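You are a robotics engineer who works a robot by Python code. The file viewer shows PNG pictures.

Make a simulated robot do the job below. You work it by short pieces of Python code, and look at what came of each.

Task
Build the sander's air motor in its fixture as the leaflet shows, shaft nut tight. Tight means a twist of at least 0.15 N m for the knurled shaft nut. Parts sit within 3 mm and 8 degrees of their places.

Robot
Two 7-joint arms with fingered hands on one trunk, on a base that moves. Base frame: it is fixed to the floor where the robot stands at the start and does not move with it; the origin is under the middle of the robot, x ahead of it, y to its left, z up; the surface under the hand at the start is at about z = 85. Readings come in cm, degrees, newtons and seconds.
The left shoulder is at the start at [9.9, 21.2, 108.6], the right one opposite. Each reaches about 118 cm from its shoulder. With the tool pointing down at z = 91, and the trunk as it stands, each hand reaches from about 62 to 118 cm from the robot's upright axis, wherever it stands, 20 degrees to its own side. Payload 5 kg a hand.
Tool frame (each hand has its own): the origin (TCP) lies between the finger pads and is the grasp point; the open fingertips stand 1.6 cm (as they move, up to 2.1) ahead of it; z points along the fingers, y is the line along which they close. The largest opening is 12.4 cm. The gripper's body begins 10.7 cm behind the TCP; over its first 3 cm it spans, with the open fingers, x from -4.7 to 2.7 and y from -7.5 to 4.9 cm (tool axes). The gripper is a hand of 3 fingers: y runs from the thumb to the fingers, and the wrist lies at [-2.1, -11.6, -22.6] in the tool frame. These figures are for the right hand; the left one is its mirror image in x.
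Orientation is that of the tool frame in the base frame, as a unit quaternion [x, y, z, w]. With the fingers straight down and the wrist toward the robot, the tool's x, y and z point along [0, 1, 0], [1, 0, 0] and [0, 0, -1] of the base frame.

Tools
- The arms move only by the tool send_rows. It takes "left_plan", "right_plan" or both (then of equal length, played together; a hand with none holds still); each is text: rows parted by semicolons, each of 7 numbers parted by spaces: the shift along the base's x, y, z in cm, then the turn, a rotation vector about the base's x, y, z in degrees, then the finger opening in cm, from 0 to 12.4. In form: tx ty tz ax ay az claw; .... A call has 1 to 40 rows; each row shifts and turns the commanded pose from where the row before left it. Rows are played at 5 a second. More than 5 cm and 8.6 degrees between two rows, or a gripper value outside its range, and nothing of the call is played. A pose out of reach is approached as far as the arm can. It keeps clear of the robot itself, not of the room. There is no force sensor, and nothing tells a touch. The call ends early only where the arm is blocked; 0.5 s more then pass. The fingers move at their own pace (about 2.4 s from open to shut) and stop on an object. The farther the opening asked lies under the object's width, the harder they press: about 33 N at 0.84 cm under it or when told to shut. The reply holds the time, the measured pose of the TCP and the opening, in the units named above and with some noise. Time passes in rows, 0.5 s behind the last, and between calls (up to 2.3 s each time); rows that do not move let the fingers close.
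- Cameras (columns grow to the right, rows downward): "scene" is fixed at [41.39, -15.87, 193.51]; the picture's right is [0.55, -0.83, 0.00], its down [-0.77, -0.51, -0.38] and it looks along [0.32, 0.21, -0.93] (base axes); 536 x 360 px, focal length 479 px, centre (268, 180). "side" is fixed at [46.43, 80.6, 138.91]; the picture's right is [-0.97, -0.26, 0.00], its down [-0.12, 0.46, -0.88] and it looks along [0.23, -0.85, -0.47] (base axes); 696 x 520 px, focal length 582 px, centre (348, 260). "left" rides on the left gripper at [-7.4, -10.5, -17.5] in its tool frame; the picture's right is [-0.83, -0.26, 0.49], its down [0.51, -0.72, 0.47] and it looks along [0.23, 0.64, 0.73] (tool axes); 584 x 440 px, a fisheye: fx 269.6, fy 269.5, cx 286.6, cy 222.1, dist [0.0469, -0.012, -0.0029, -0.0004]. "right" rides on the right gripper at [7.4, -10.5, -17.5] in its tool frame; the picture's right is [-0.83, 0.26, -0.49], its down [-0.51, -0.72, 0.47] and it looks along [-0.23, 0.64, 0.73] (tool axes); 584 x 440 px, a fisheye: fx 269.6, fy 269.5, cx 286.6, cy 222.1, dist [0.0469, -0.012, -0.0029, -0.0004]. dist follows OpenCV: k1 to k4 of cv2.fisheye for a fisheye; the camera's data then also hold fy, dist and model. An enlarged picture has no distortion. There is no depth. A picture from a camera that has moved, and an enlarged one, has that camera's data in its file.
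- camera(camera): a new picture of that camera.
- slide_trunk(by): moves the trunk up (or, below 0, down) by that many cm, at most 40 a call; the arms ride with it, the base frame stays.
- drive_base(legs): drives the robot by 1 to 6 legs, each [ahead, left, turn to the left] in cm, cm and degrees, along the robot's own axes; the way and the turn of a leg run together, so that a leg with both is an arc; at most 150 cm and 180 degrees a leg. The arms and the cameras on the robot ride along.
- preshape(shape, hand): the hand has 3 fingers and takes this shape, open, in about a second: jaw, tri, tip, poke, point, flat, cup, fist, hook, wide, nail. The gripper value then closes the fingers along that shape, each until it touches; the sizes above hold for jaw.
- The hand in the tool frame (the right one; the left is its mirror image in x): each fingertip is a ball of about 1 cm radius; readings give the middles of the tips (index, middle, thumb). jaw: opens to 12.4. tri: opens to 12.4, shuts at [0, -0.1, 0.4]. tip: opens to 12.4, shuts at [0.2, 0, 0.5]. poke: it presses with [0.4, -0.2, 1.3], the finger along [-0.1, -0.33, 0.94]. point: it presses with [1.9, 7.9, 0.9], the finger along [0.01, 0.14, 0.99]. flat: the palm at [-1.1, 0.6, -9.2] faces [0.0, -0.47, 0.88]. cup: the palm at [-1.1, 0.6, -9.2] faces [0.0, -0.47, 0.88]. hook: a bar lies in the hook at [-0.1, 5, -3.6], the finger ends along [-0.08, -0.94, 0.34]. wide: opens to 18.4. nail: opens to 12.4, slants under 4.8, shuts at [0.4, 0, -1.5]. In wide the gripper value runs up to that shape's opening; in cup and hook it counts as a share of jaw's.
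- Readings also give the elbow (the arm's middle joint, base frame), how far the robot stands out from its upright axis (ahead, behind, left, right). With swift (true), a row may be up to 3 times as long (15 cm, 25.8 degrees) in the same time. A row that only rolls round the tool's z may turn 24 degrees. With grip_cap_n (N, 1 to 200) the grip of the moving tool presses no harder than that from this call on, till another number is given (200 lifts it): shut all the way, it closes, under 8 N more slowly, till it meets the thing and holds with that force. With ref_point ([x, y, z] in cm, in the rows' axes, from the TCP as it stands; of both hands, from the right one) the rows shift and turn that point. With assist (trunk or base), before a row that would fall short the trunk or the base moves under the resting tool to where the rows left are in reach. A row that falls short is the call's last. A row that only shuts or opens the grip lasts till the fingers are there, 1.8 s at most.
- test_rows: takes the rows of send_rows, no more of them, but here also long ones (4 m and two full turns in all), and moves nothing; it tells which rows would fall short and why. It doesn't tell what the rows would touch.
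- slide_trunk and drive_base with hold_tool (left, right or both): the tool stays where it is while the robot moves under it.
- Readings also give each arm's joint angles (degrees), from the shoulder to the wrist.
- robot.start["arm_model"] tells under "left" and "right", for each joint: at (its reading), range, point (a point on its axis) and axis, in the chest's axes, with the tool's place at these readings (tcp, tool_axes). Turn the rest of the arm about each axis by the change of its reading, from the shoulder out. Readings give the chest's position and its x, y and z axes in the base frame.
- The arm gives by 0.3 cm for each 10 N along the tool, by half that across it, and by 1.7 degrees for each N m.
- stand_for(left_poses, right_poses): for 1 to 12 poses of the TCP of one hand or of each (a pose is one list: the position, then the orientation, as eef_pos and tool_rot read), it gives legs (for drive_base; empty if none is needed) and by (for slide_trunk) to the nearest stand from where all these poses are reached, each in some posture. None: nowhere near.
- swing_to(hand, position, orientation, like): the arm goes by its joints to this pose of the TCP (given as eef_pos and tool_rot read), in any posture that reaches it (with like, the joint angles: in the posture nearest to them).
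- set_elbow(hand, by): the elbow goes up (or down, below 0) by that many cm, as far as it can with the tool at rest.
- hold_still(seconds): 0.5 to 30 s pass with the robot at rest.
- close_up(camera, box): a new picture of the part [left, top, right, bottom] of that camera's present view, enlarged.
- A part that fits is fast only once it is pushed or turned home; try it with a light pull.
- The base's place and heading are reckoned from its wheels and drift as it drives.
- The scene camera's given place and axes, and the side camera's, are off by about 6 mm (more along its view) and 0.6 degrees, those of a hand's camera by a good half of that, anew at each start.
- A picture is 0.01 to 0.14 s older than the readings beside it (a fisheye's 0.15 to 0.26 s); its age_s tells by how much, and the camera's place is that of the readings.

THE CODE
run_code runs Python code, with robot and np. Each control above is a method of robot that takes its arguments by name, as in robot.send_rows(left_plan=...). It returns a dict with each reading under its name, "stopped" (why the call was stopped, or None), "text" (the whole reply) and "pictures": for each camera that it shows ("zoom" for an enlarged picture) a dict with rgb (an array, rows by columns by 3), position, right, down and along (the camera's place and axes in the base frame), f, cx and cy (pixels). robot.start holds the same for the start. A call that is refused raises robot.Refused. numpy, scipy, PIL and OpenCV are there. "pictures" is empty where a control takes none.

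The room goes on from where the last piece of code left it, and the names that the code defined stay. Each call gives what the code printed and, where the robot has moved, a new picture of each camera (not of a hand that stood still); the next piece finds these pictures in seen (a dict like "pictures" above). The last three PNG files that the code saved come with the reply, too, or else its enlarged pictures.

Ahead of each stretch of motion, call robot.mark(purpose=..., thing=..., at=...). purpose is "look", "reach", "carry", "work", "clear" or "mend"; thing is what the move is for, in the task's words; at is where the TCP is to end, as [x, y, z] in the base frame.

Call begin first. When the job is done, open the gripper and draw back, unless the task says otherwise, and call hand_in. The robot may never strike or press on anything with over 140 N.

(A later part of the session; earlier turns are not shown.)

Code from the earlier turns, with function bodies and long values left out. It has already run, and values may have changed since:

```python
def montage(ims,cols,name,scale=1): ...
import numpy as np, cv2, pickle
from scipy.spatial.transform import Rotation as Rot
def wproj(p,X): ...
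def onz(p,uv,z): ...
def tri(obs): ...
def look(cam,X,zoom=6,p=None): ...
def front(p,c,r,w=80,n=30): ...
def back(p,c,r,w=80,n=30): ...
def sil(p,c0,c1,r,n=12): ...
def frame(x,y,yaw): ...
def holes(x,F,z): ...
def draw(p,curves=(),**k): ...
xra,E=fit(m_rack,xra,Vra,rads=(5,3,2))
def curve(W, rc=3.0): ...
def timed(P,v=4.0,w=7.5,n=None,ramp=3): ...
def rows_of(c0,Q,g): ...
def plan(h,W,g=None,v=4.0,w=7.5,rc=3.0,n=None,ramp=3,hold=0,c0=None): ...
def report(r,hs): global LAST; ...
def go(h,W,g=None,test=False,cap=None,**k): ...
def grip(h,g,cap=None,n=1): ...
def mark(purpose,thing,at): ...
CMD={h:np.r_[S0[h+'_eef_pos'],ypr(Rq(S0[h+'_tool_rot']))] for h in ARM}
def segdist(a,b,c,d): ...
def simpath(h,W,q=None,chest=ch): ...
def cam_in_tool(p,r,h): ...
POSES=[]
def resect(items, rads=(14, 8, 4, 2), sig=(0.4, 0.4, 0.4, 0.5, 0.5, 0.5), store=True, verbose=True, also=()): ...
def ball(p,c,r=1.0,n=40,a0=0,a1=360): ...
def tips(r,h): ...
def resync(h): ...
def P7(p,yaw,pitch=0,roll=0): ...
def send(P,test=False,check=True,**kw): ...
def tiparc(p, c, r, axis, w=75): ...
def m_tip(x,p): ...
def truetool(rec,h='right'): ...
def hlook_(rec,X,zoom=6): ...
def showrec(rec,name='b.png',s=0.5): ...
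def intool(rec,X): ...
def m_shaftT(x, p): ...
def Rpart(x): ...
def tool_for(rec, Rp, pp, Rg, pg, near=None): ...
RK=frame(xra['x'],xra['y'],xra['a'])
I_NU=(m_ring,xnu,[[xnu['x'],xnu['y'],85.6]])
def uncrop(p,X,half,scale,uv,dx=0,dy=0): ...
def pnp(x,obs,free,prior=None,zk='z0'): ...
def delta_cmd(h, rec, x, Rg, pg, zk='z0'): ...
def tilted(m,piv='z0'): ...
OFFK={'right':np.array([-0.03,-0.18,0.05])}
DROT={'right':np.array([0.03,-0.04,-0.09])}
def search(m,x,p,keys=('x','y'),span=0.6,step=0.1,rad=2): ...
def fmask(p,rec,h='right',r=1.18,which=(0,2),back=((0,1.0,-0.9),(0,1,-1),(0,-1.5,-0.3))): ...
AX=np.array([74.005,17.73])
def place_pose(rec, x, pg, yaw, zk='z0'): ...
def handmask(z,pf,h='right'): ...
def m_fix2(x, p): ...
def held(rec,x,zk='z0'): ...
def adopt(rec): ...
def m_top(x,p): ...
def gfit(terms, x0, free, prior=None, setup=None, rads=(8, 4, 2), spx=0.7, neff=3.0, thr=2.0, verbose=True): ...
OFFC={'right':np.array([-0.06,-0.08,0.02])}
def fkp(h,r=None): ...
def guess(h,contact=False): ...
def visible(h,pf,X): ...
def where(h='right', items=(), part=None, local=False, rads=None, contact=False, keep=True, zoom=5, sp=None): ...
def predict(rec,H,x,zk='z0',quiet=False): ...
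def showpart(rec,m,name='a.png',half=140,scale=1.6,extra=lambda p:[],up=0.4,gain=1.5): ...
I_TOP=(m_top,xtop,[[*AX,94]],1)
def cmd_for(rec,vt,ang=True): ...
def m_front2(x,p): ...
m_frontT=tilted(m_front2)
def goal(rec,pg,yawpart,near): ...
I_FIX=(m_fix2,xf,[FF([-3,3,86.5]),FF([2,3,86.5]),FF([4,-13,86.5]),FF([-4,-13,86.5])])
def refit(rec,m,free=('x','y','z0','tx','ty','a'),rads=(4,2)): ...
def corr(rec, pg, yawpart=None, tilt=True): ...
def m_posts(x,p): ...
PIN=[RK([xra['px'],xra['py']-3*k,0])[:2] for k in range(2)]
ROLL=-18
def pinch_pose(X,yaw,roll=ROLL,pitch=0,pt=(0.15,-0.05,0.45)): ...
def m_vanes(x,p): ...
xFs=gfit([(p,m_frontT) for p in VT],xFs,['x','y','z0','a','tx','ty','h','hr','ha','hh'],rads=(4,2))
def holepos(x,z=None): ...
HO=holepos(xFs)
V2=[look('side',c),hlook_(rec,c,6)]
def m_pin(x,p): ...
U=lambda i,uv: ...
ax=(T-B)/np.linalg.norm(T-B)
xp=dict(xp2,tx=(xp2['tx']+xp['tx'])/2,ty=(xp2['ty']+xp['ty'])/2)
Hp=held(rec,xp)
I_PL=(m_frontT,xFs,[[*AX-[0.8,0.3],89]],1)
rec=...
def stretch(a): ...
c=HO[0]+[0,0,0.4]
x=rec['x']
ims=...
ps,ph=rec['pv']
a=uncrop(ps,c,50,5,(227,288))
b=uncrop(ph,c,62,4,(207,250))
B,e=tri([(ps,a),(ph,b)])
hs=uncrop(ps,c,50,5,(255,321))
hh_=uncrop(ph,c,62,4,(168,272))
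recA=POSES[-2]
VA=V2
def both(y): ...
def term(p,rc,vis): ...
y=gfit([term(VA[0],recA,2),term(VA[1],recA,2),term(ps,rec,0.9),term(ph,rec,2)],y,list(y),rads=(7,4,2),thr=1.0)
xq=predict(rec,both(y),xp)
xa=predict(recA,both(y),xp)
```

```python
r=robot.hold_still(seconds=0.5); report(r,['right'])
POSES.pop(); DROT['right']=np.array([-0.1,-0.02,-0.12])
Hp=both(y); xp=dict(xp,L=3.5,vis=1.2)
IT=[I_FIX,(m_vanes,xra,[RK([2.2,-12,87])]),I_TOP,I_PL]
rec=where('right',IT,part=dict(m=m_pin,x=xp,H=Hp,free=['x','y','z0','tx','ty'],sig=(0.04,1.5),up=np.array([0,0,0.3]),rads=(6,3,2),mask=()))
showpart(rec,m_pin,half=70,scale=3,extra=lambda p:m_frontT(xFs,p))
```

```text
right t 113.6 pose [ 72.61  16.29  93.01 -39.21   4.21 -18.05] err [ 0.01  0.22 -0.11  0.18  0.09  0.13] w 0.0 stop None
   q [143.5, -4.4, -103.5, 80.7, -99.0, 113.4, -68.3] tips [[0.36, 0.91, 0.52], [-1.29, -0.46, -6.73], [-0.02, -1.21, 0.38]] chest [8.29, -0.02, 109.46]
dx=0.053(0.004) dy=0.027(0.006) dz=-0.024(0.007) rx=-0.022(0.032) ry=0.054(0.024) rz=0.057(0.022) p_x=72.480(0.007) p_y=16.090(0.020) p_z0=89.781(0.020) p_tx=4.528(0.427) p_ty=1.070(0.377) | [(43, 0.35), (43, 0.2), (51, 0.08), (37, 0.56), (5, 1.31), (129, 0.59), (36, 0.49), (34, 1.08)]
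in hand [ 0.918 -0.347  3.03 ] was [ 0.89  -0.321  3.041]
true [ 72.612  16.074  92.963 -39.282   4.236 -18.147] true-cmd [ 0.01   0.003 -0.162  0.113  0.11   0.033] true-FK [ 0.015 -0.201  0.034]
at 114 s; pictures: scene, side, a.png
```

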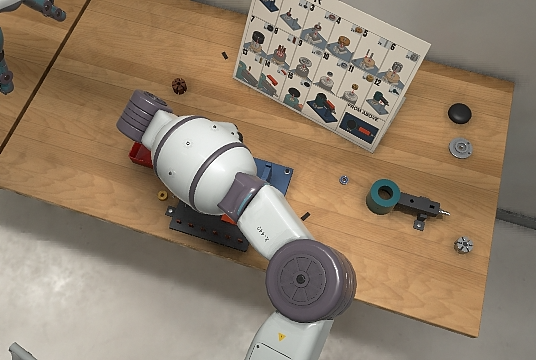

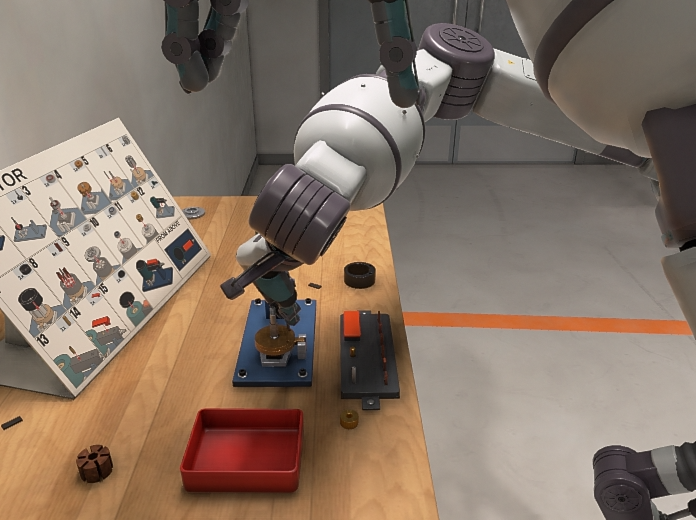

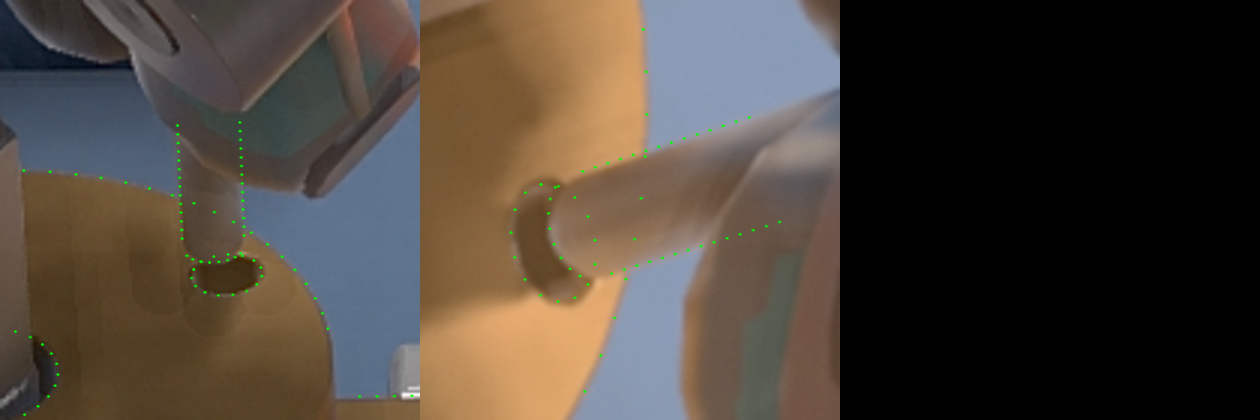

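```python
ps,ph=rec['pv']; fmask(ph,rec,r=1.15); fmask(ps,rec,r=1.1)
y=dict(px=Hp[0][0],py=Hp[0][1],pz=Hp[0][2],hx=0,hy=0)
y=gfit([term(VA[0],recA,2),term(VA[1],recA,2),term(ps,rec,0.9),term(ph,rec,2)],y,list(y),rads=(4,2),thr=1.0)
Hp=both(y); xq=predict(rec,Hp,xp); xa=predict(recA,Hp,xp)
print('pin line at grip level',Hp[0]+Hp[1][:,2]*2.8)
montage([draw(p,m_pin(dict(xx,vis=2),p),X=[xx['x'],xx['y'],xx['z0']+0.8],half=70,scale=2.6,gain=1.5) for p,xx in zip(VA+rec['pv'],[xa,xa,xq,xq])],4,'a.png')
```

```text
px=0.901(0.006) py=-0.308(0.008) pz=3.044(0.012) hx=-1.400(0.479) hy=0.282(0.282) | [(34, 0.25), (19, 0.4), (29, 0.4), (22, 1.22)]
held part at [72.498 16.048 89.775] tilt 2.02 -0.46 yaw -59.66
held part at [61.92  17.778 88.275] tilt -0.09 5.76 yaw -0.24
pin line at grip level [-0.053 -0.056  0.424]
at 114 s; pictures: a.png
```

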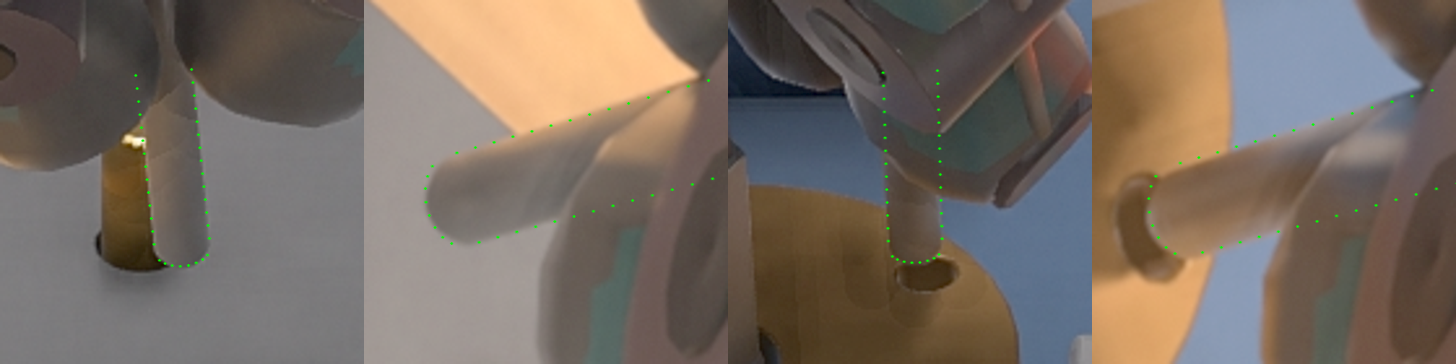

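```python
r=go('right',[CMD['right']+[-0.037,-0.17,-0.27,0,0,0]],n=2,ramp=1,hold=3)
rec=where('right',[I_FIX,I_TOP,I_PL],part=dict(m=m_pin,x=dict(xp,vis=0.9),H=Hp,free=['x','y','z0'],sig=(0.02,1.5),up=np.array([0,0,0.3]),rads=(3,2),mask=()),local=True,sp=0.07)
print('tip-hole',np.array([rec['x'][k] for k in('x','y','z0')])-HO[0])
showpart(rec,m_pin,half=70,scale=3,extra=lambda p:m_frontT(xFs,p)[3:4])
```

```text
right t 114.7 pose [ 72.59  16.06  92.69 -39.21   4.21 -18.05] err [ 0.03  0.16 -0.16  0.18  0.09  0.13] w 0.0 stop None
   q [143.3, -4.2, -103.6, 81.1, -99.1, 113.3, -68.1] tips [[0.36, 0.91, 0.52], [-1.29, -0.46, -6.73], [-0.02, -1.21, 0.38]] chest [8.29, -0.02, 109.46]
   ["right joints allow a turn about the tool's z of: [50.0, -100.0]"]
dx=0.048(0.004) dy=-0.046(0.007) dz=0.049(0.008) rx=0.026(0.030) ry=-0.011(0.031) rz=0.002(0.024) p_x=72.468(0.005) p_y=15.839(0.014) p_z0=89.521(0.014) | [(43, 0.27), (43, 0.36), (51, 0.14), (1, 2.68), (127, 0.43), (35, 0.48), (37, 0.81)]
in hand [ 0.899 -0.323  3.053] was [ 0.901 -0.308  3.044]
true [ 72.604  15.862  92.718 -39.239   4.184 -18.271] true-cmd [ 0.039 -0.039 -0.137  0.155  0.058 -0.091] true-FK [ 0.091 -0.255  0.118]
tip-hole [ 0.01  -0.048  0.091]
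at 115 s; pictures: scene, side, a.png
```

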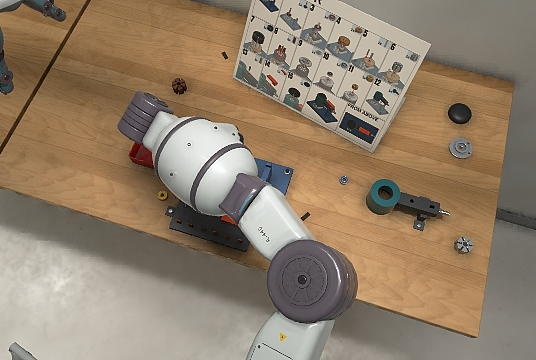

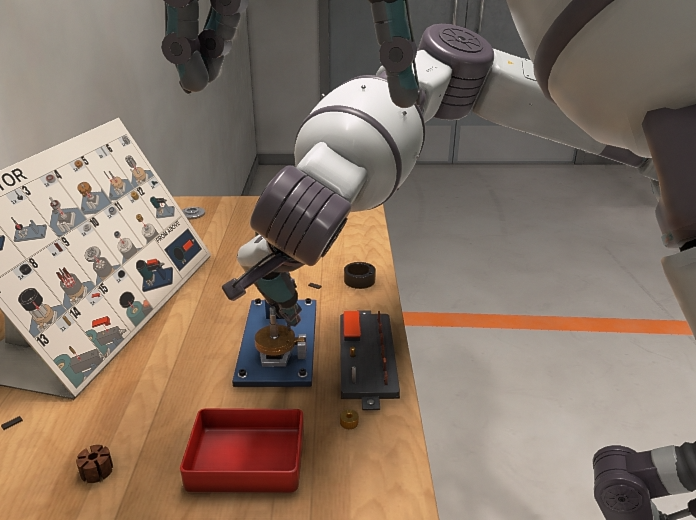

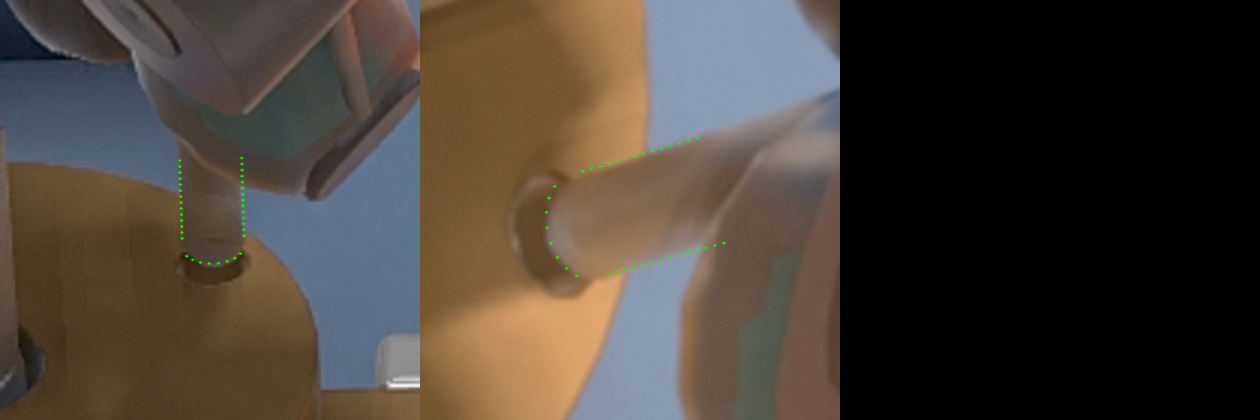

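```python
c0=CMD['right'].copy()
Q=np.array([c0+[-0.005,0.04,-z,0,0,0] for z in (0.03,0.15,0.3,0.5,0.65,0.65,0.65,0.65)])
r=send({'right':(Q,np.zeros(len(Q)))})
rec=where('right',[I_FIX,I_TOP,I_PL],local=True,sp=0.07,contact=True)
xq=predict(rec,Hp,dict(xp,vis=2.2)); c=HO[0]+[0,0,1.0]; V2=[look('side',c),hlook_(rec,c)]
montage([draw(p,m_pin(xq,p),X=c,half=110,scale=2.2,gain=1.5) for p in V2],2,'a.png')
```

```text
right t 116.4 pose [ 72.64  16.13  92.01 -39.21   4.21 -18.05] err [ 0.08  0.19 -0.19  0.18  0.09  0.13] w 0.0 stop None
   q [142.9, -4.2, -103.9, 81.2, -99.3, 113.0, -67.8] tips [[0.42, 0.94, 0.57], [-1.29, -0.46, -6.73], [0.09, -1.2, 0.3]] chest [8.29, -0.02, 109.46]
   ["right joints allow a turn about the tool's z of: [50.0, -100.0]"]
dx=-0.046(0.004) dy=0.036(0.007) dz=-0.038(0.008) rx=0.011(0.030) ry=0.036(0.032) rz=0.017(0.024) | [(42, 0.58), (43, 0.28), (51, 0.1), (102, 0.38)]
true [ 72.584  15.858  92.032 -39.243   4.248 -18.176] true-cmd [ 0.024 -0.083 -0.172  0.152  0.122  0.004] true-FK [ 0.045 -0.219  0.08 ]
held part at [72.469 15.831 88.845] tilt 1.99 -0.44 yaw -59.62
at 116 s; pictures: scene, right, side, a.png
```

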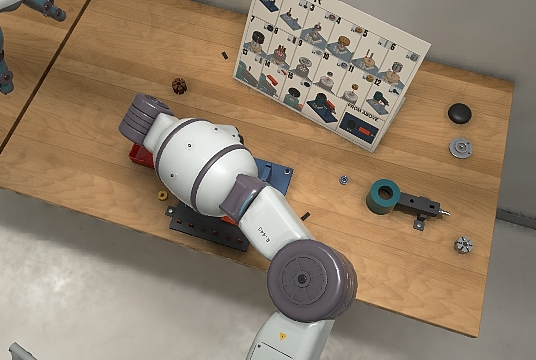

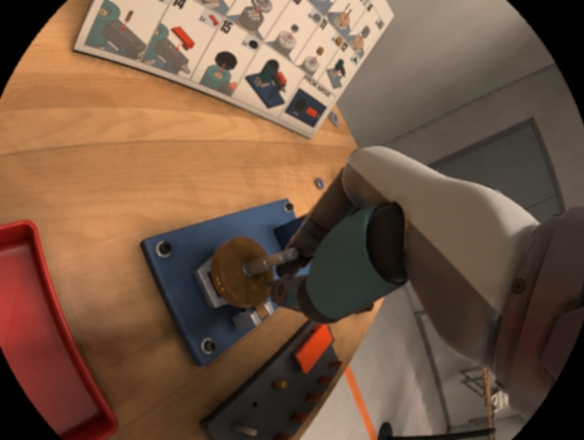

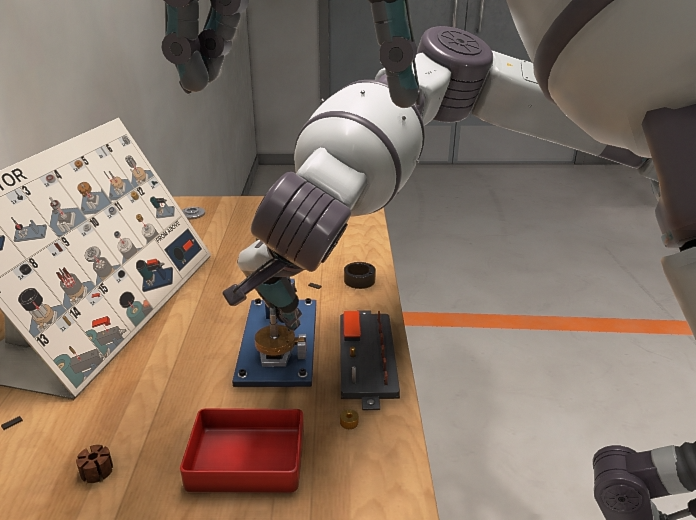

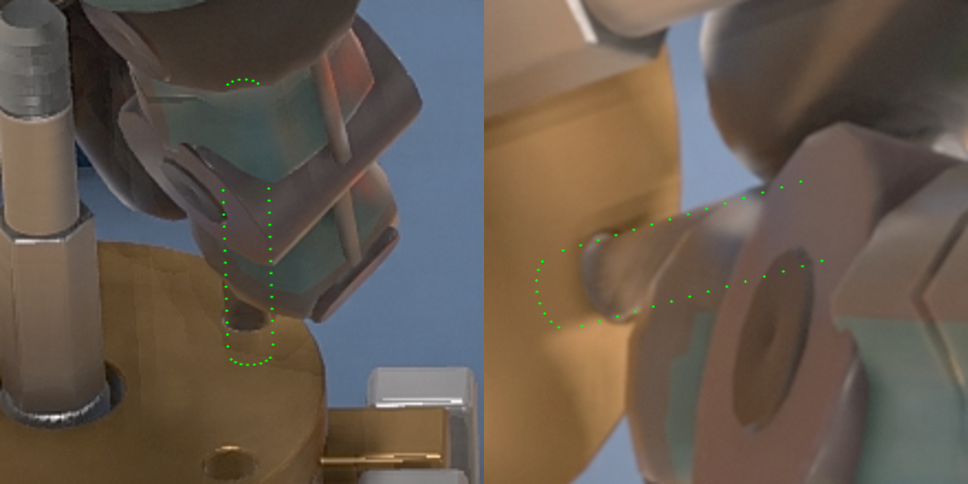

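```python
mark('work','dowel pin',CMD['right']-[0,0,0.25,0,0,0])
r=go('right',[CMD['right']+[0,0.02,-0.25,0,0,0]],n=2,ramp=1,hold=1)
mark('clear','dowel pin',CMD['right']+[0,0,4,0,0,0])
r=grip('right',1.6,n=2)
V2=[look('side',c),hlook_(rec,c)]; V2[1]['t']=V2[1]['t']-[0,0,0.25]
xq=dict(xp,x=HO[0][0],y=HO[0][1],z0=88.85,tx=0,ty=0,vis=3.3)
montage([draw(p,m_pin(xq,p),X=c+[0,0,0.7],half=150,scale=1.6,gain=1.5) for p in V2],2,'a.png')
```

```text
right t 117.1 pose [ 72.65  16.12  91.94 -39.3    4.33 -18.1 ] err [ 0.09  0.16 -0.01  0.1   0.21  0.08] w 0.0 stop None
   q [142.8, -4.3, -104.0, 81.2, -99.4, 112.9, -67.7] tips [[0.42, 0.94, 0.57], [-1.29, -0.46, -6.73], [0.09, -1.2, 0.3]] chest [8.27, -0.03, 109.47]
   ["right joints allow a turn about the tool's z of: [50.0, -100.0]"]
right t 118.8 pose [ 72.6   16.11  91.74 -39.21   4.21 -18.05] err [ 0.04  0.15 -0.21  0.18  0.09  0.13] w 1.65 stop None
   q [142.7, -4.3, -104.1, 81.2, -99.4, 112.9, -67.7] tips [[0.17, 1.83, 0.61], [-1.26, -0.53, -5.64], [-0.02, -1.85, 0.29]] chest [8.29, -0.02, 109.46]
   ["right joints allow a turn about the tool's z of: [50.0, -100.0]"]
at 119 s; pictures: scene, right, side, a.png
```

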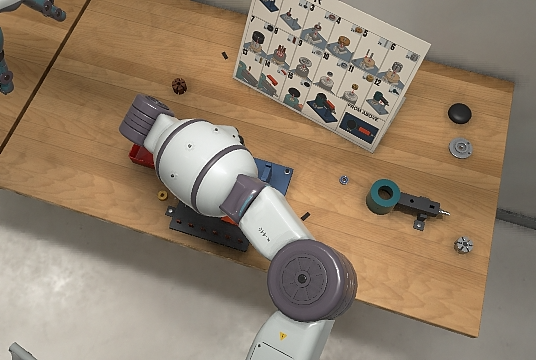

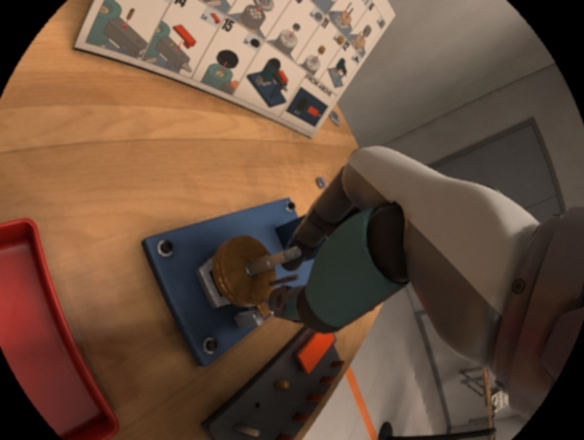

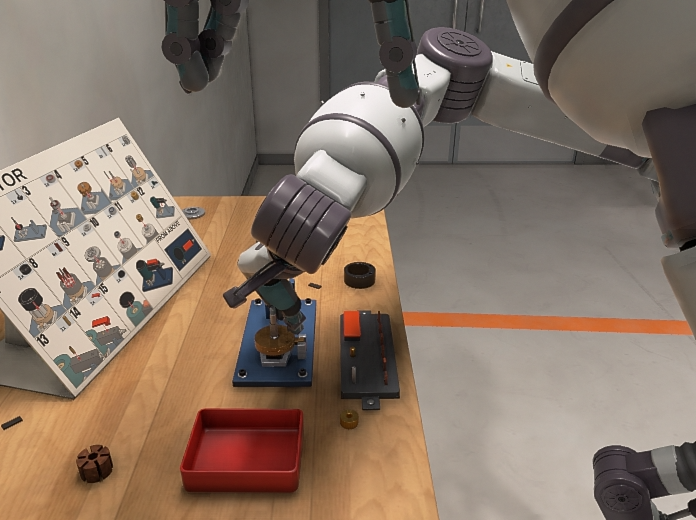

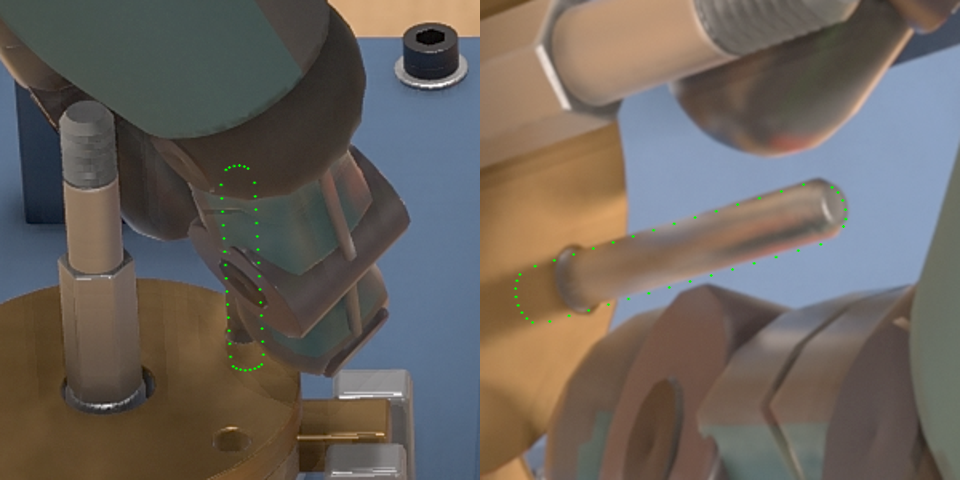

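```python
PT=(0.08,-0.04,0.42)
def m_pins(x,p):
    F=frame(x['x'],x['y'],x['a']); out=[]; zr=x['zr']
    for k in PINS:
        out+=sil(p,F([x['px'],x['py']-3*k,zr+0.6]),F([x['px'],x['py']-3*k,x['zp']-0.2]),x['pr'],10)+[back(p,F([x['px'],x['py']-3*k,x['zp']-0.05]),x['pr']-0.03,70,6)]
    if VALVE: out+=sil(p,F([x['px'],x['py']-6,zr+0.3]),F([x['px'],x['py']-6,x['zv']-0.2]),x['vr'],6)+[back(p,F([x['px'],x['py']-6,x['zv']-0.08]),x['vr']-0.05,70,8)]
    return out+m_vanes(x,p)
PINS=[0]; VALVE=True
I_RA=(m_pins,xra,[RK([4.4,-1.5,87]),RK([0,-2,87]),RK([2.2,-12,87])])
OFFC['right']=np.array([0.02,0.0,-0.12]); OFFK['right']=np.array([-0.09,-0.09,0.15]); DROT['right']=np.array([-0.05,-0.02,-0.15])
tg=pinch_pose([*PIN[0],88.15],30,ROLL,4.5,PT)-np.r_[OFFC['right'],0.3,0,0]
mark('reach','dowel pin',tg)
W=[CMD['right']+[0,0,4.2,0,0,0],tg+[0,0,5.5,0,0,0],tg]
r=go('right',W,g=1.7,v=3,rc=[1.5,2.5],hold=4)
rec=where('right',[I_FIX,I_RA,I_NU],sp=0.1)
print('pin in tool',intool(rec,[*PIN[0],88.15]))
VT=[look('side',HO[0]+[0,0,1.5]),look('scene',HO[0]+[0,0,1.5])]
xpA=gfit([(p,m_pin) for p in VT],dict(xq,vis=3.2),['z0','tx','ty'],rads=(4,2))
c=np.r_[PIN[0],87.8]; V2=[look('side',c),hlook_(rec,c,6)]
tp=np.array(LAST['right_fingertips'])@rec['RT'].T+rec['p']
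montage([draw(p,[ball(p,tp[0]),ball(p,tp[2])]+m_pins(xra,p),X=c,half=(160,160),scale=1.1,gain=1.5) for p in V2]+[draw(p,m_pin(xpA,p),X=HO[0]+[0,0,1.2],half=110,scale=1.6) for p in VT],4,'a.png')
```

```text
right t 122.7 pose [ 61.34  20.99  88.47  29.88   4.75 -18.03] err [ 0.04  0.11 -0.23  0.18  0.25 -0.03] w 1.65 stop None
   q [142.2, 6.9, -100.9, 116.6, -124.4, 84.8, -100.3] tips [[0.17, 1.83, 0.61], [-1.24, -0.37, -5.68], [-0.02, -1.85, 0.29]] chest [8.37, 0.11, 109.23]
   ["right joints allow a turn about the tool's z of: [290.0, -50.0]"]
dx=-0.000(0.009) dy=-0.096(0.007) dz=-0.064(0.010) rx=0.110(0.031) ry=-0.054(0.035) rz=0.103(0.028) | [(47, 0.43), (22, 0.38), (78, 0.32), (70, 0.78)]
true [ 61.268  20.829  88.601  29.957   4.654 -18.077] true-cmd [-0.034 -0.054 -0.095  0.257  0.154 -0.077] true-FK [-0.01  -0.25  -0.046]
pin in tool [0.109 0.03  0.443]
z0=88.839(0.016) tx=-0.091(0.295) ty=0.436(0.200) | [(31, 0.38), (41, 0.36)]
at 123 s; pictures: scene, right, side, a.png
```

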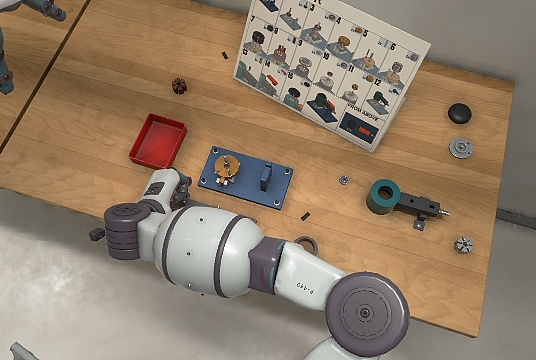

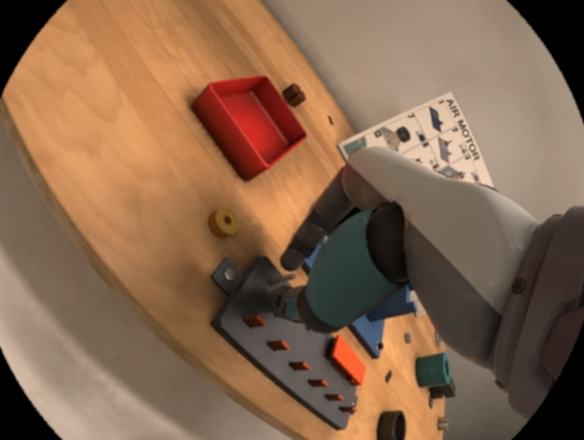

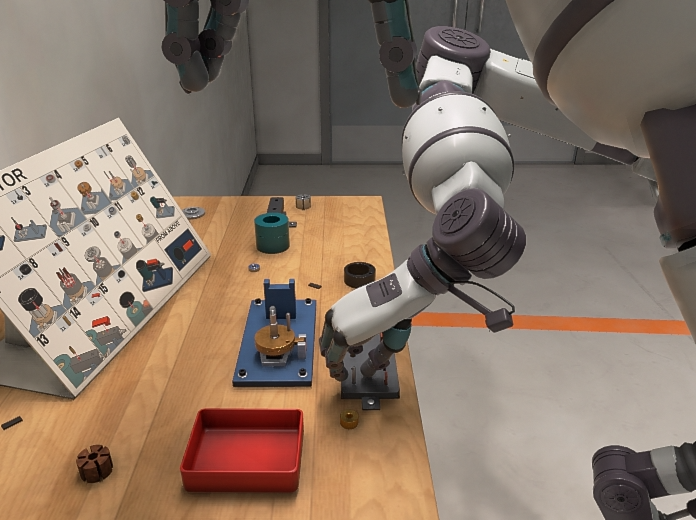

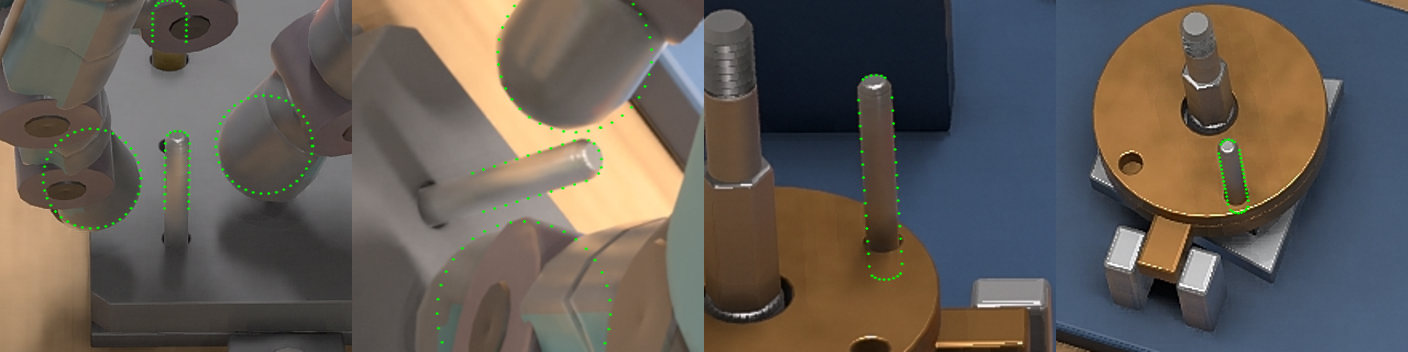

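```python
xq=dict(xp,x=PIN[0][0],y=PIN[0][1],z0=85.35,tx=0,ty=0,a=0,vis=2.0); rec['x']=xq; Hp=held(rec,xq)
r=grip('right',0,cap=4,n=3)
T=np.array(LAST['right_fingertips']); gap=np.linalg.norm(T[0]-T[2]); print(gap)
assert 1.95<gap<2.4 and abs(T[0][0]-T[2][0])<0.7
OFFC['right']=np.array([0.0,-0.05,-0.1])
tg=place_pose(rec,xq,HO[1]+[0,0,0.5],45)-np.r_[OFFC['right'],0.3,0.15,-0.08]
mark('carry','dowel pin',tg-[0,0,1.1,0,0,0])
W=[CMD['right']+[0,0,6.5,0,0,0],tg+[0,0,2.0,0,0,0],tg]
Q1,_=plan('right',[CMD['right']+[0,0,1.6,0,0,0]],n=3,ramp=1)
Q2,_=plan('right',W,v=3,rc=[2,1.5],hold=4,c0=Q1[-1],ramp=2)
Q=np.r_[Q1,Q2]; r=send({'right':(Q,np.zeros(len(Q)))})
PINS=[]
rec=where('right',[I_FIX,I_RA,I_TOP,I_PL],part=dict(m=m_pin,x=xq,H=Hp,free=['x','y','z0','tx','ty'],sig=(0.15,3),up=np.array([0,0,0.5]),rads=(12,6,3,2)))
print('tip-hole',np.array([rec['x'][k] for k in('x','y','z0')])-HO[1])
showpart(rec,m_pin,half=110,scale=2.2,extra=lambda p:m_frontT(xFs,p)[3:5],up=0.7)
```

```text
right t 124.2 pose [ 61.36  21.    88.45  29.87   4.65 -18.08] err [ 0.06  0.12 -0.25  0.17  0.15 -0.08] w 0.12 stop None
   q [142.2, 6.9, -100.9, 116.6, -124.5, 84.8, -100.3] tips [[0.36, 0.85, 0.59], [-1.25, -0.37, -6.37], [-0.03, -1.23, 0.3]] chest [8.38, 0.11, 109.23]
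   ["right joints allow a turn about the tool's z of: [290.0, -50.0]"]
2.136024344430559
right t 127.4 pose [ 71.58  18.77  93.05  44.82   4.8  -18.35] err [-0.03  0.23 -0.23  0.12  0.3  -0.36] w 0.11 stop None
   q [141.6, 15.9, -98.2, 108.5, -122.0, 67.8, -127.2] tips [[0.36, 0.85, 0.59], [-1.26, -0.35, -6.6], [-0.03, -1.23, 0.3]] chest [8.37, 0.11, 109.23]
   ["right joints allow a turn about the tool's z of: [320.0, -30.0]"]
dx=-0.004(0.002) dy=0.115(0.004) dz=-0.040(0.006) rx=0.061(0.019) ry=0.052(0.037) rz=-0.023(0.013) p_x=71.835(0.028) p_y=18.594(0.025) p_z0=89.727(0.023) p_tx=-3.336(1.233) p_ty=1.073(1.724) | [(54, 0.3), (54, 0.28), (15, 0.24), (51, 0.12), (10, 0.49), (37, 0.34), (45, 0.99), (17, 0.98), (11, 0.73)]
in hand [ 0.845 -0.142  3.294] was [ 0.975 -0.197  3.096]
true [ 71.575  18.665  93.12   44.748   4.659 -18.325] true-cmd [-0.037  0.126 -0.156  0.048  0.155 -0.328] true-FK [ 0.037 -0.227 -0.063]
tip-hole [0.152 0.081 0.302]
at 127 s; pictures: scene, right, side, a.png
```

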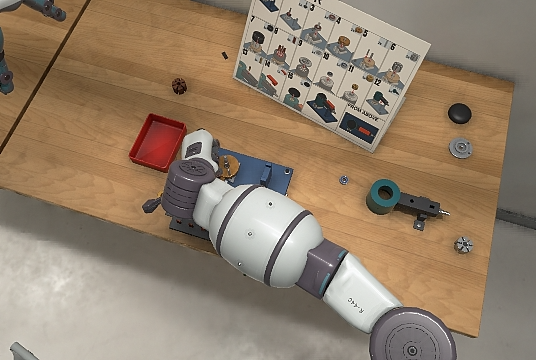

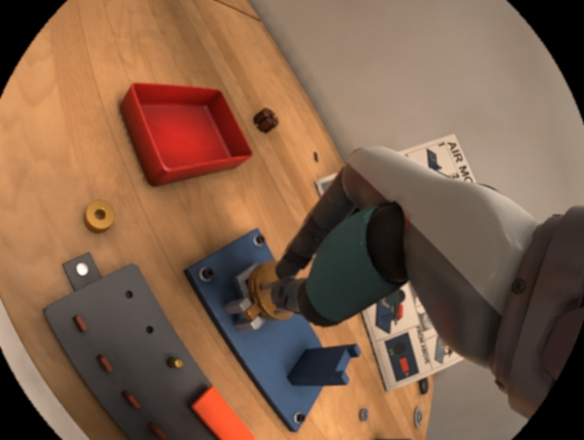

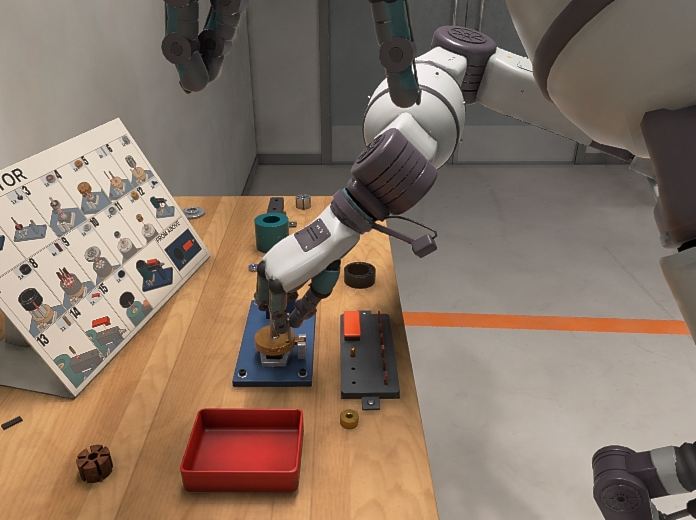

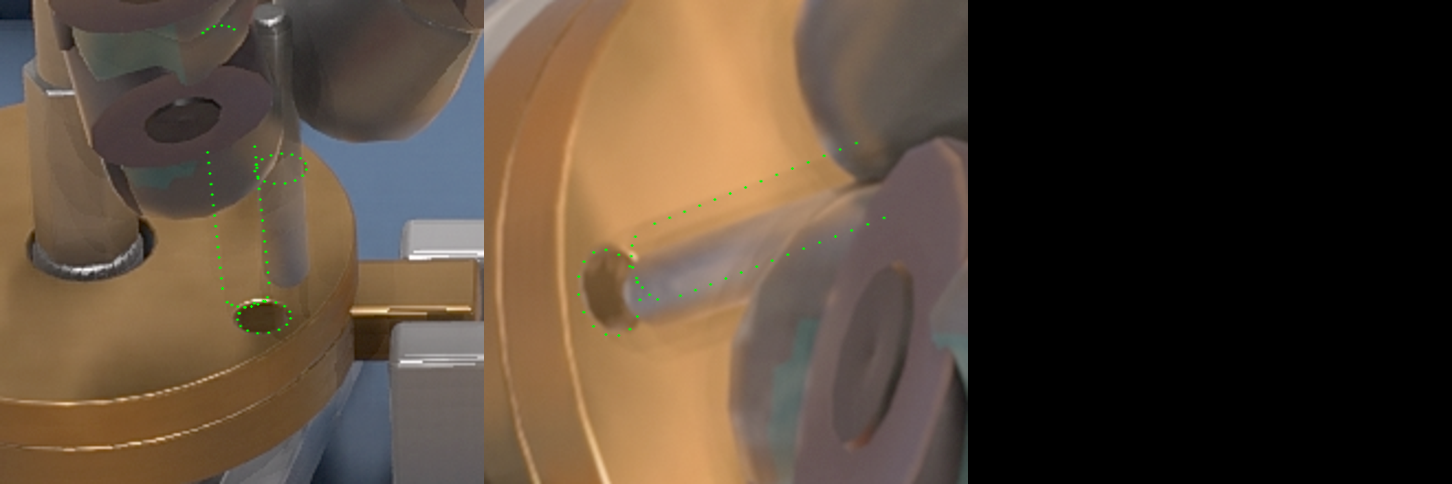

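```python
POSES.pop()
x=rec['x']; cc=[x['x'],x['y'],x['z0']+0.7]; ps,ph=rec['pv']; cs_,ch_=wproj(ps,cc)[0],wproj(ph,cc)[0]
rec=where('right',[I_FIX,I_RA,I_TOP,I_PL],rads=(6,3,2),sp=0.08); ph['R'],ph['t']=rec['R'],rec['t']; rec['pv']=[ps,ph]
B,e=tri([(ps,uncrop(ps,cs_,110,2.2,(286,279))),(ph,uncrop(ph,ch_,110,2.2,(641-484,285)))]); print(B,e)
T=onz(ps,uncrop(ps,cs_,110,2.2,(270,18)),B[2]+3.5); print(T); ax=(T-B)/3.5
xq=dict(xq,x=B[0],y=B[1],z0=B[2],tx=-np.degrees(ax[1]),ty=np.degrees(ax[0]),vis=1.8); ps['mask']=None
xq=gfit([(p,m_pin) for p in rec['pv']],xq,['x','y','z0','tx','ty'],rads=(3,2),thr=1.0); rec['x']=xq; print(held(rec,xq)[0],Hp[0])
print('tip-hole',np.array([rec['x'][k] for k in('x','y','z0')])-HO[1])
montage([stretch(draw(p,m_pin(xq,p),X=[xq['x'],xq['y'],xq['z0']+1],half=100,scale=2.4)) for p in rec['pv']],2,'a.png')
```

```text
dx=0.001(0.002) dy=0.004(0.004) dz=-0.006(0.006) rx=-0.010(0.019) ry=0.020(0.038) rz=0.001(0.013) | [(54, 0.33), (54, 0.38), (15, 0.15), (51, 0.08), (12, 0.73), (38, 0.29), (51, 1.31)]
true [ 71.576  18.669  93.114  44.748   4.638 -18.318] true-cmd [-0.036  0.13  -0.161  0.048  0.134 -0.32 ] true-FK [ 0.038 -0.223 -0.068]
Traceback (most recent call last):
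  File "code88", line 5, in <module>
    B,e=tri([(ps,uncrop(ps,cs_,110,2.2,(286,279))),(ph,uncrop(ph,ch_,110,2.2,(641-484,285)))]); print(B,e)
                 ~~~~~~^^^^^^^^^^^^^^^^^^^^^^^^^^
  File "code43", line 3, in uncrop
    c=wproj(p,X)[0]; hw,hh=(half,half) if np.isscalar(half) else half
      ~~~~~^^^^^
ValueError: operands could not be broadcast together with shapes (1,2) (3,)
at 127 s; pictures: 574_zoom.png, 575_zoom.png, 576_zoom.png
```

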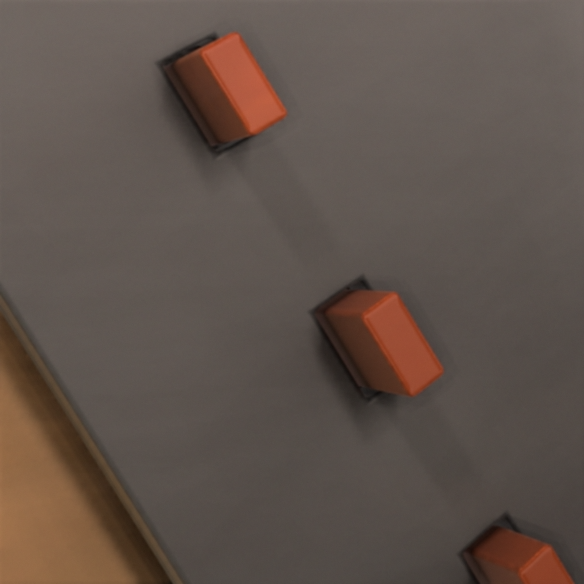

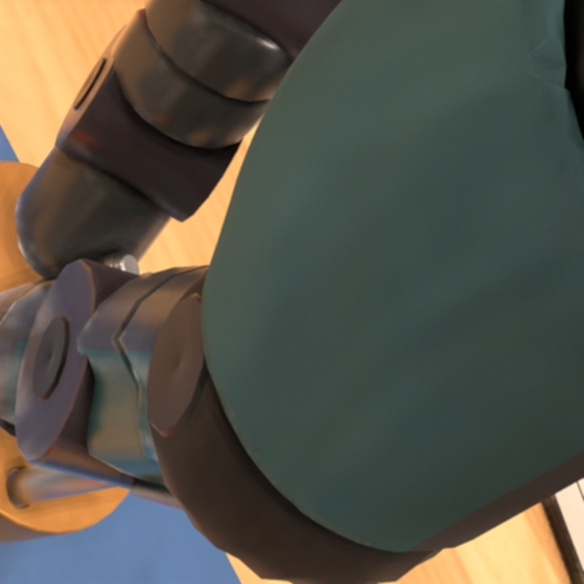

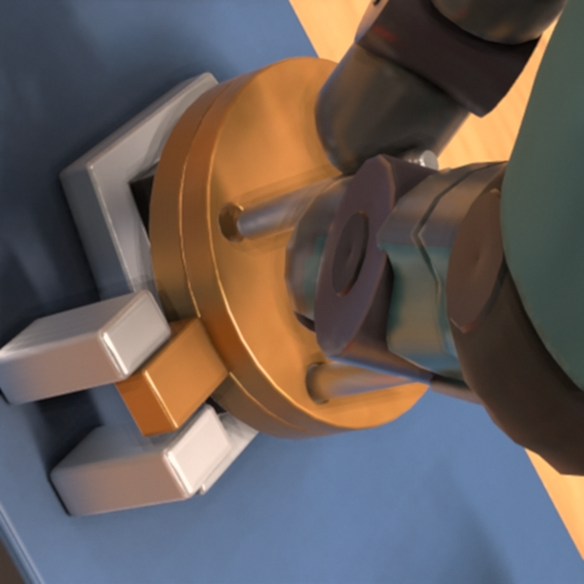

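```python
POSES.pop()
def uncrop(p,X,half,scale,uv,dx=0,dy=0):
    c=wproj(p,X)[0] if len(X)==3 else X; hw,hh=(half,half) if np.isscalar(half) else half
    return np.array([int(c[0]-hw)+(uv[0]-dx+0.5)/scale,int(c[1]-hh)+(uv[1]-dy+0.5)/scale])
def m_plate_h(x,p):
    F=frame(x['x'],x['y'],x['a']); zt=x['z0']+x['h']
    return holes(x,F,zt)+[front(p,F([0,0,x['z0']]),x['r'],70,30)]+m_front2(x,p)[5:]
I_PL=(m_plate_h,xFs,[[*AX-[1.5,0.3],89]],1)
rec=where('right',[I_FIX,I_RA,I_PL],rads=(6,3,2),sp=0.08); ph['R'],ph['t']=rec['R'],rec['t']; rec['pv']=[ps,ph]
B,e=tri([(ps,uncrop(ps,cs_,110,2.2,(286,279))),(ph,uncrop(ph,ch_,110,2.2,(641-484,285)))]); print(B,e)
T=onz(ps,uncrop(ps,cs_,110,2.2,(270,18)),B[2]+3.5); print(T); ax=(T-B)/3.5
xq=dict(xq,x=B[0],y=B[1],z0=B[2],tx=-np.degrees(ax[1]),ty=np.degrees(ax[0]),vis=1.8); ps['mask']=None
xq=gfit([(p,m_pin) for p in rec['pv']],xq,['x','y','z0','tx','ty'],rads=(3,2),thr=1.0); rec['x']=xq; print(held(rec,xq)[0],Hp[0])
print('tip-hole',np.array([rec['x'][k] for k in('x','y','z0')])-HO[1])
montage([stretch(draw(p,m_pin(xq,p)+m_plate_h(xFs,p),X=[xq['x'],xq['y'],xq['z0']+1],half=120,scale=2.1)) for p in rec['pv']],2,'a.png')
```

```text
dx=-0.002(0.002) dy=0.003(0.004) dz=0.013(0.006) rx=0.013(0.019) ry=0.017(0.038) rz=0.003(0.013) | [(54, 0.35), (54, 0.39), (15, 0.37), (51, 0.11), (12, 0.59), (38, 0.32), (35, 0.74)]
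true [ 71.574  18.672  93.127  44.749   4.635 -18.296] true-cmd [-0.038  0.133 -0.149  0.049  0.131 -0.299] true-FK [ 0.036 -0.22  -0.056]
[71.403 18.52  89.992] [0.005925681388410969, 0.0059256813884232444]
[71.347 18.71  93.492]
x=71.380(0.013) y=18.516(0.009) z0=90.012(0.012) tx=-2.780(0.549) ty=0.087(0.536) | [(41, 0.54), (22, 0.46)]
[ 0.993 -0.499  2.92 ] [ 0.975 -0.197  3.096]
tip-hole [-0.303  0.004  0.588]
at 127 s; pictures: a.png
```

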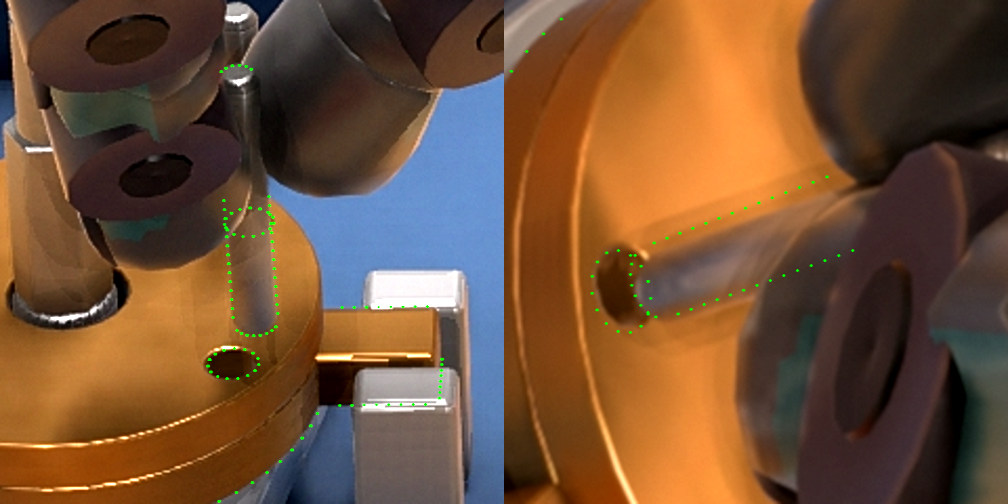

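```python
rec['x']=dict(xq,x=71.41,y=18.50,z0=89.98,tx=-2.4); Hp=held(rec,rec['x'])
t1=corr(rec,HO[1]+[0,0,0.2])
r=go('right',[t1],n=2,ramp=1,hold=4)
rec=where('right',[I_FIX,I_RA,I_PL],local=True,sp=0.07)
xq=predict(rec,Hp,xq); c=HO[1]+[0,0,0.6]; rec['pv']=[look('side',c),hlook_(rec,c)]
montage([stretch(draw(p,[],X=c,half=60,scale=4)) for p in rec['pv']]+[stretch(draw(p,m_pin(xq,p)+m_plate_h(xFs,p),X=c,half=60,scale=4)) for p in rec['pv']],4,'a.png',0.8)
```

```text
right t 128.7 pose [ 71.73  18.51  92.75  44.95   6.36 -16.45] err [-0.15  0.09 -0.18  0.41  0.11 -0.1 ] w 0.11 stop None
   q [140.4, 17.4, -97.8, 109.2, -123.4, 65.7, -126.5] tips [[0.36, 0.85, 0.59], [-1.26, -0.35, -6.6], [-0.03, -1.23, 0.3]] chest [8.37, 0.1, 109.23]
   ["right joints allow a turn about the tool's z of: [320.0, -30.0]"]
dx=0.016(0.002) dy=-0.038(0.004) dz=0.006(0.006) rx=0.011(0.024) ry=0.015(0.031) rz=-0.021(0.015) | [(53, 0.33), (53, 0.28), (24, 0.43), (12, 0.54), (37, 0.87), (52, 1.06)]
true [ 71.848  18.493  92.775  44.976   6.38  -16.218] true-cmd [-0.032  0.074 -0.15   0.435  0.126  0.127] true-FK [ 0.065 -0.226 -0.038]
held part at [71.673 18.468 89.624] tilt 0.30 0.30 yaw 0.43
at 129 s; pictures: scene, right, side, a.png
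```

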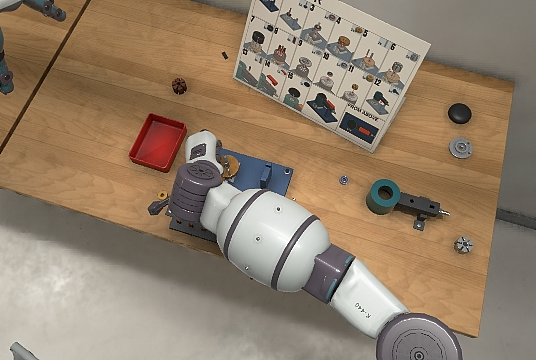

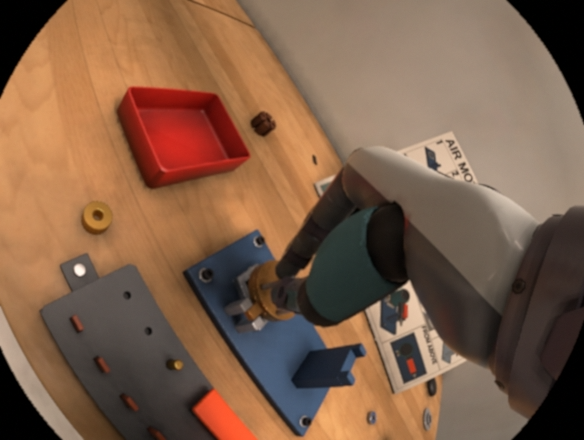

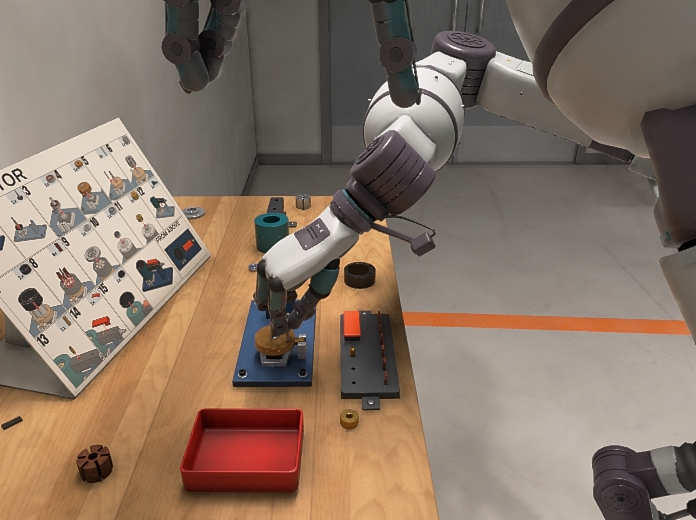

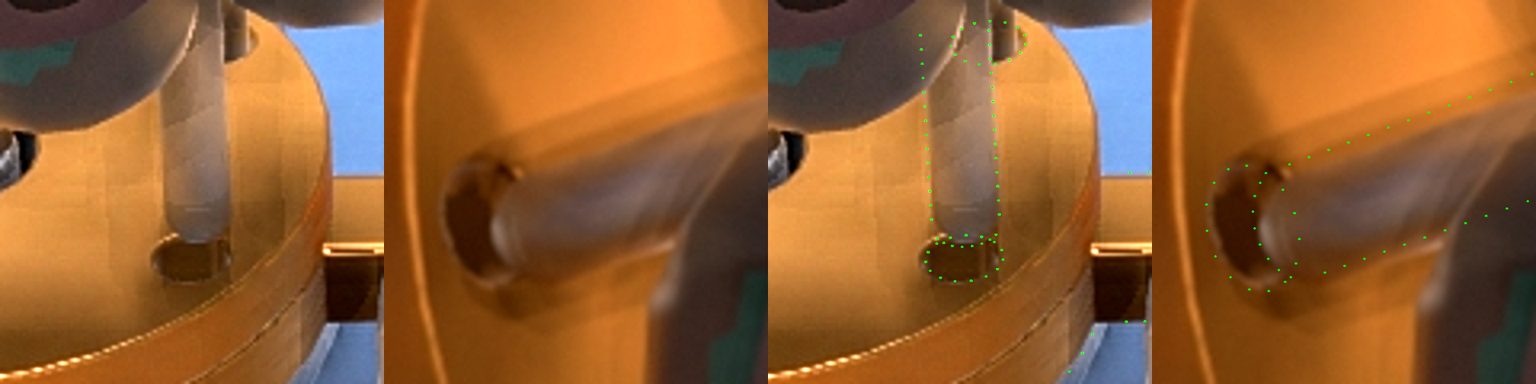

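```python
c0=CMD['right'].copy()
Q=np.array([c0+[0.04,0.075,-z,0,0,0] for z in (0.05,0.15,0.28,0.42,0.6,0.8,0.8,0.8,0.8)])
r=send({'right':(Q,np.zeros(len(Q)))})
rec=where('right',[I_FIX,I_RA,I_PL],local=True,sp=0.07,contact=True)
xq=predict(rec,Hp,xq); c=HO[1]+[0,0,1.4]; rec['pv']=[look('side',c),hlook_(rec,c)]
montage([stretch(draw(p,m_pin(xq,p),X=c,half=110,scale=2.2)) for p in rec['pv']],2,'a.png')
```

```text
right t 130.6 pose [ 71.83  18.64  92.02  44.95   6.36 -16.45] err [-0.09  0.15 -0.11  0.41  0.11 -0.1 ] w 0.11 stop None
   q [139.9, 17.3, -98.2, 109.2, -124.2, 65.6, -126.1] tips [[0.36, 0.85, 0.59], [-1.26, -0.35, -6.6], [-0.03, -1.23, 0.3]] chest [8.37, 0.11, 109.23]
   ["right joints allow a turn about the tool's z of: [320.0, -30.0]"]
dx=-0.040(0.003) dy=0.023(0.003) dz=-0.008(0.006) rx=-0.081(0.018) ry=-0.014(0.028) rz=0.008(0.013) | [(54, 0.28), (54, 0.33), (15, 0.03), (51, 0.46), (10, 0.98), (26, 0.43), (35, 1.11)]
true [ 71.883  18.524  92.009  44.995   6.283 -16.453] true-cmd [-0.037  0.03  -0.116  0.454  0.029 -0.109] true-FK [ 0.025 -0.203 -0.046]
held part at [71.713 18.486 88.858] tilt 0.06 0.21 yaw 0.43
at 131 s; pictures: scene, right, side, a.png
```

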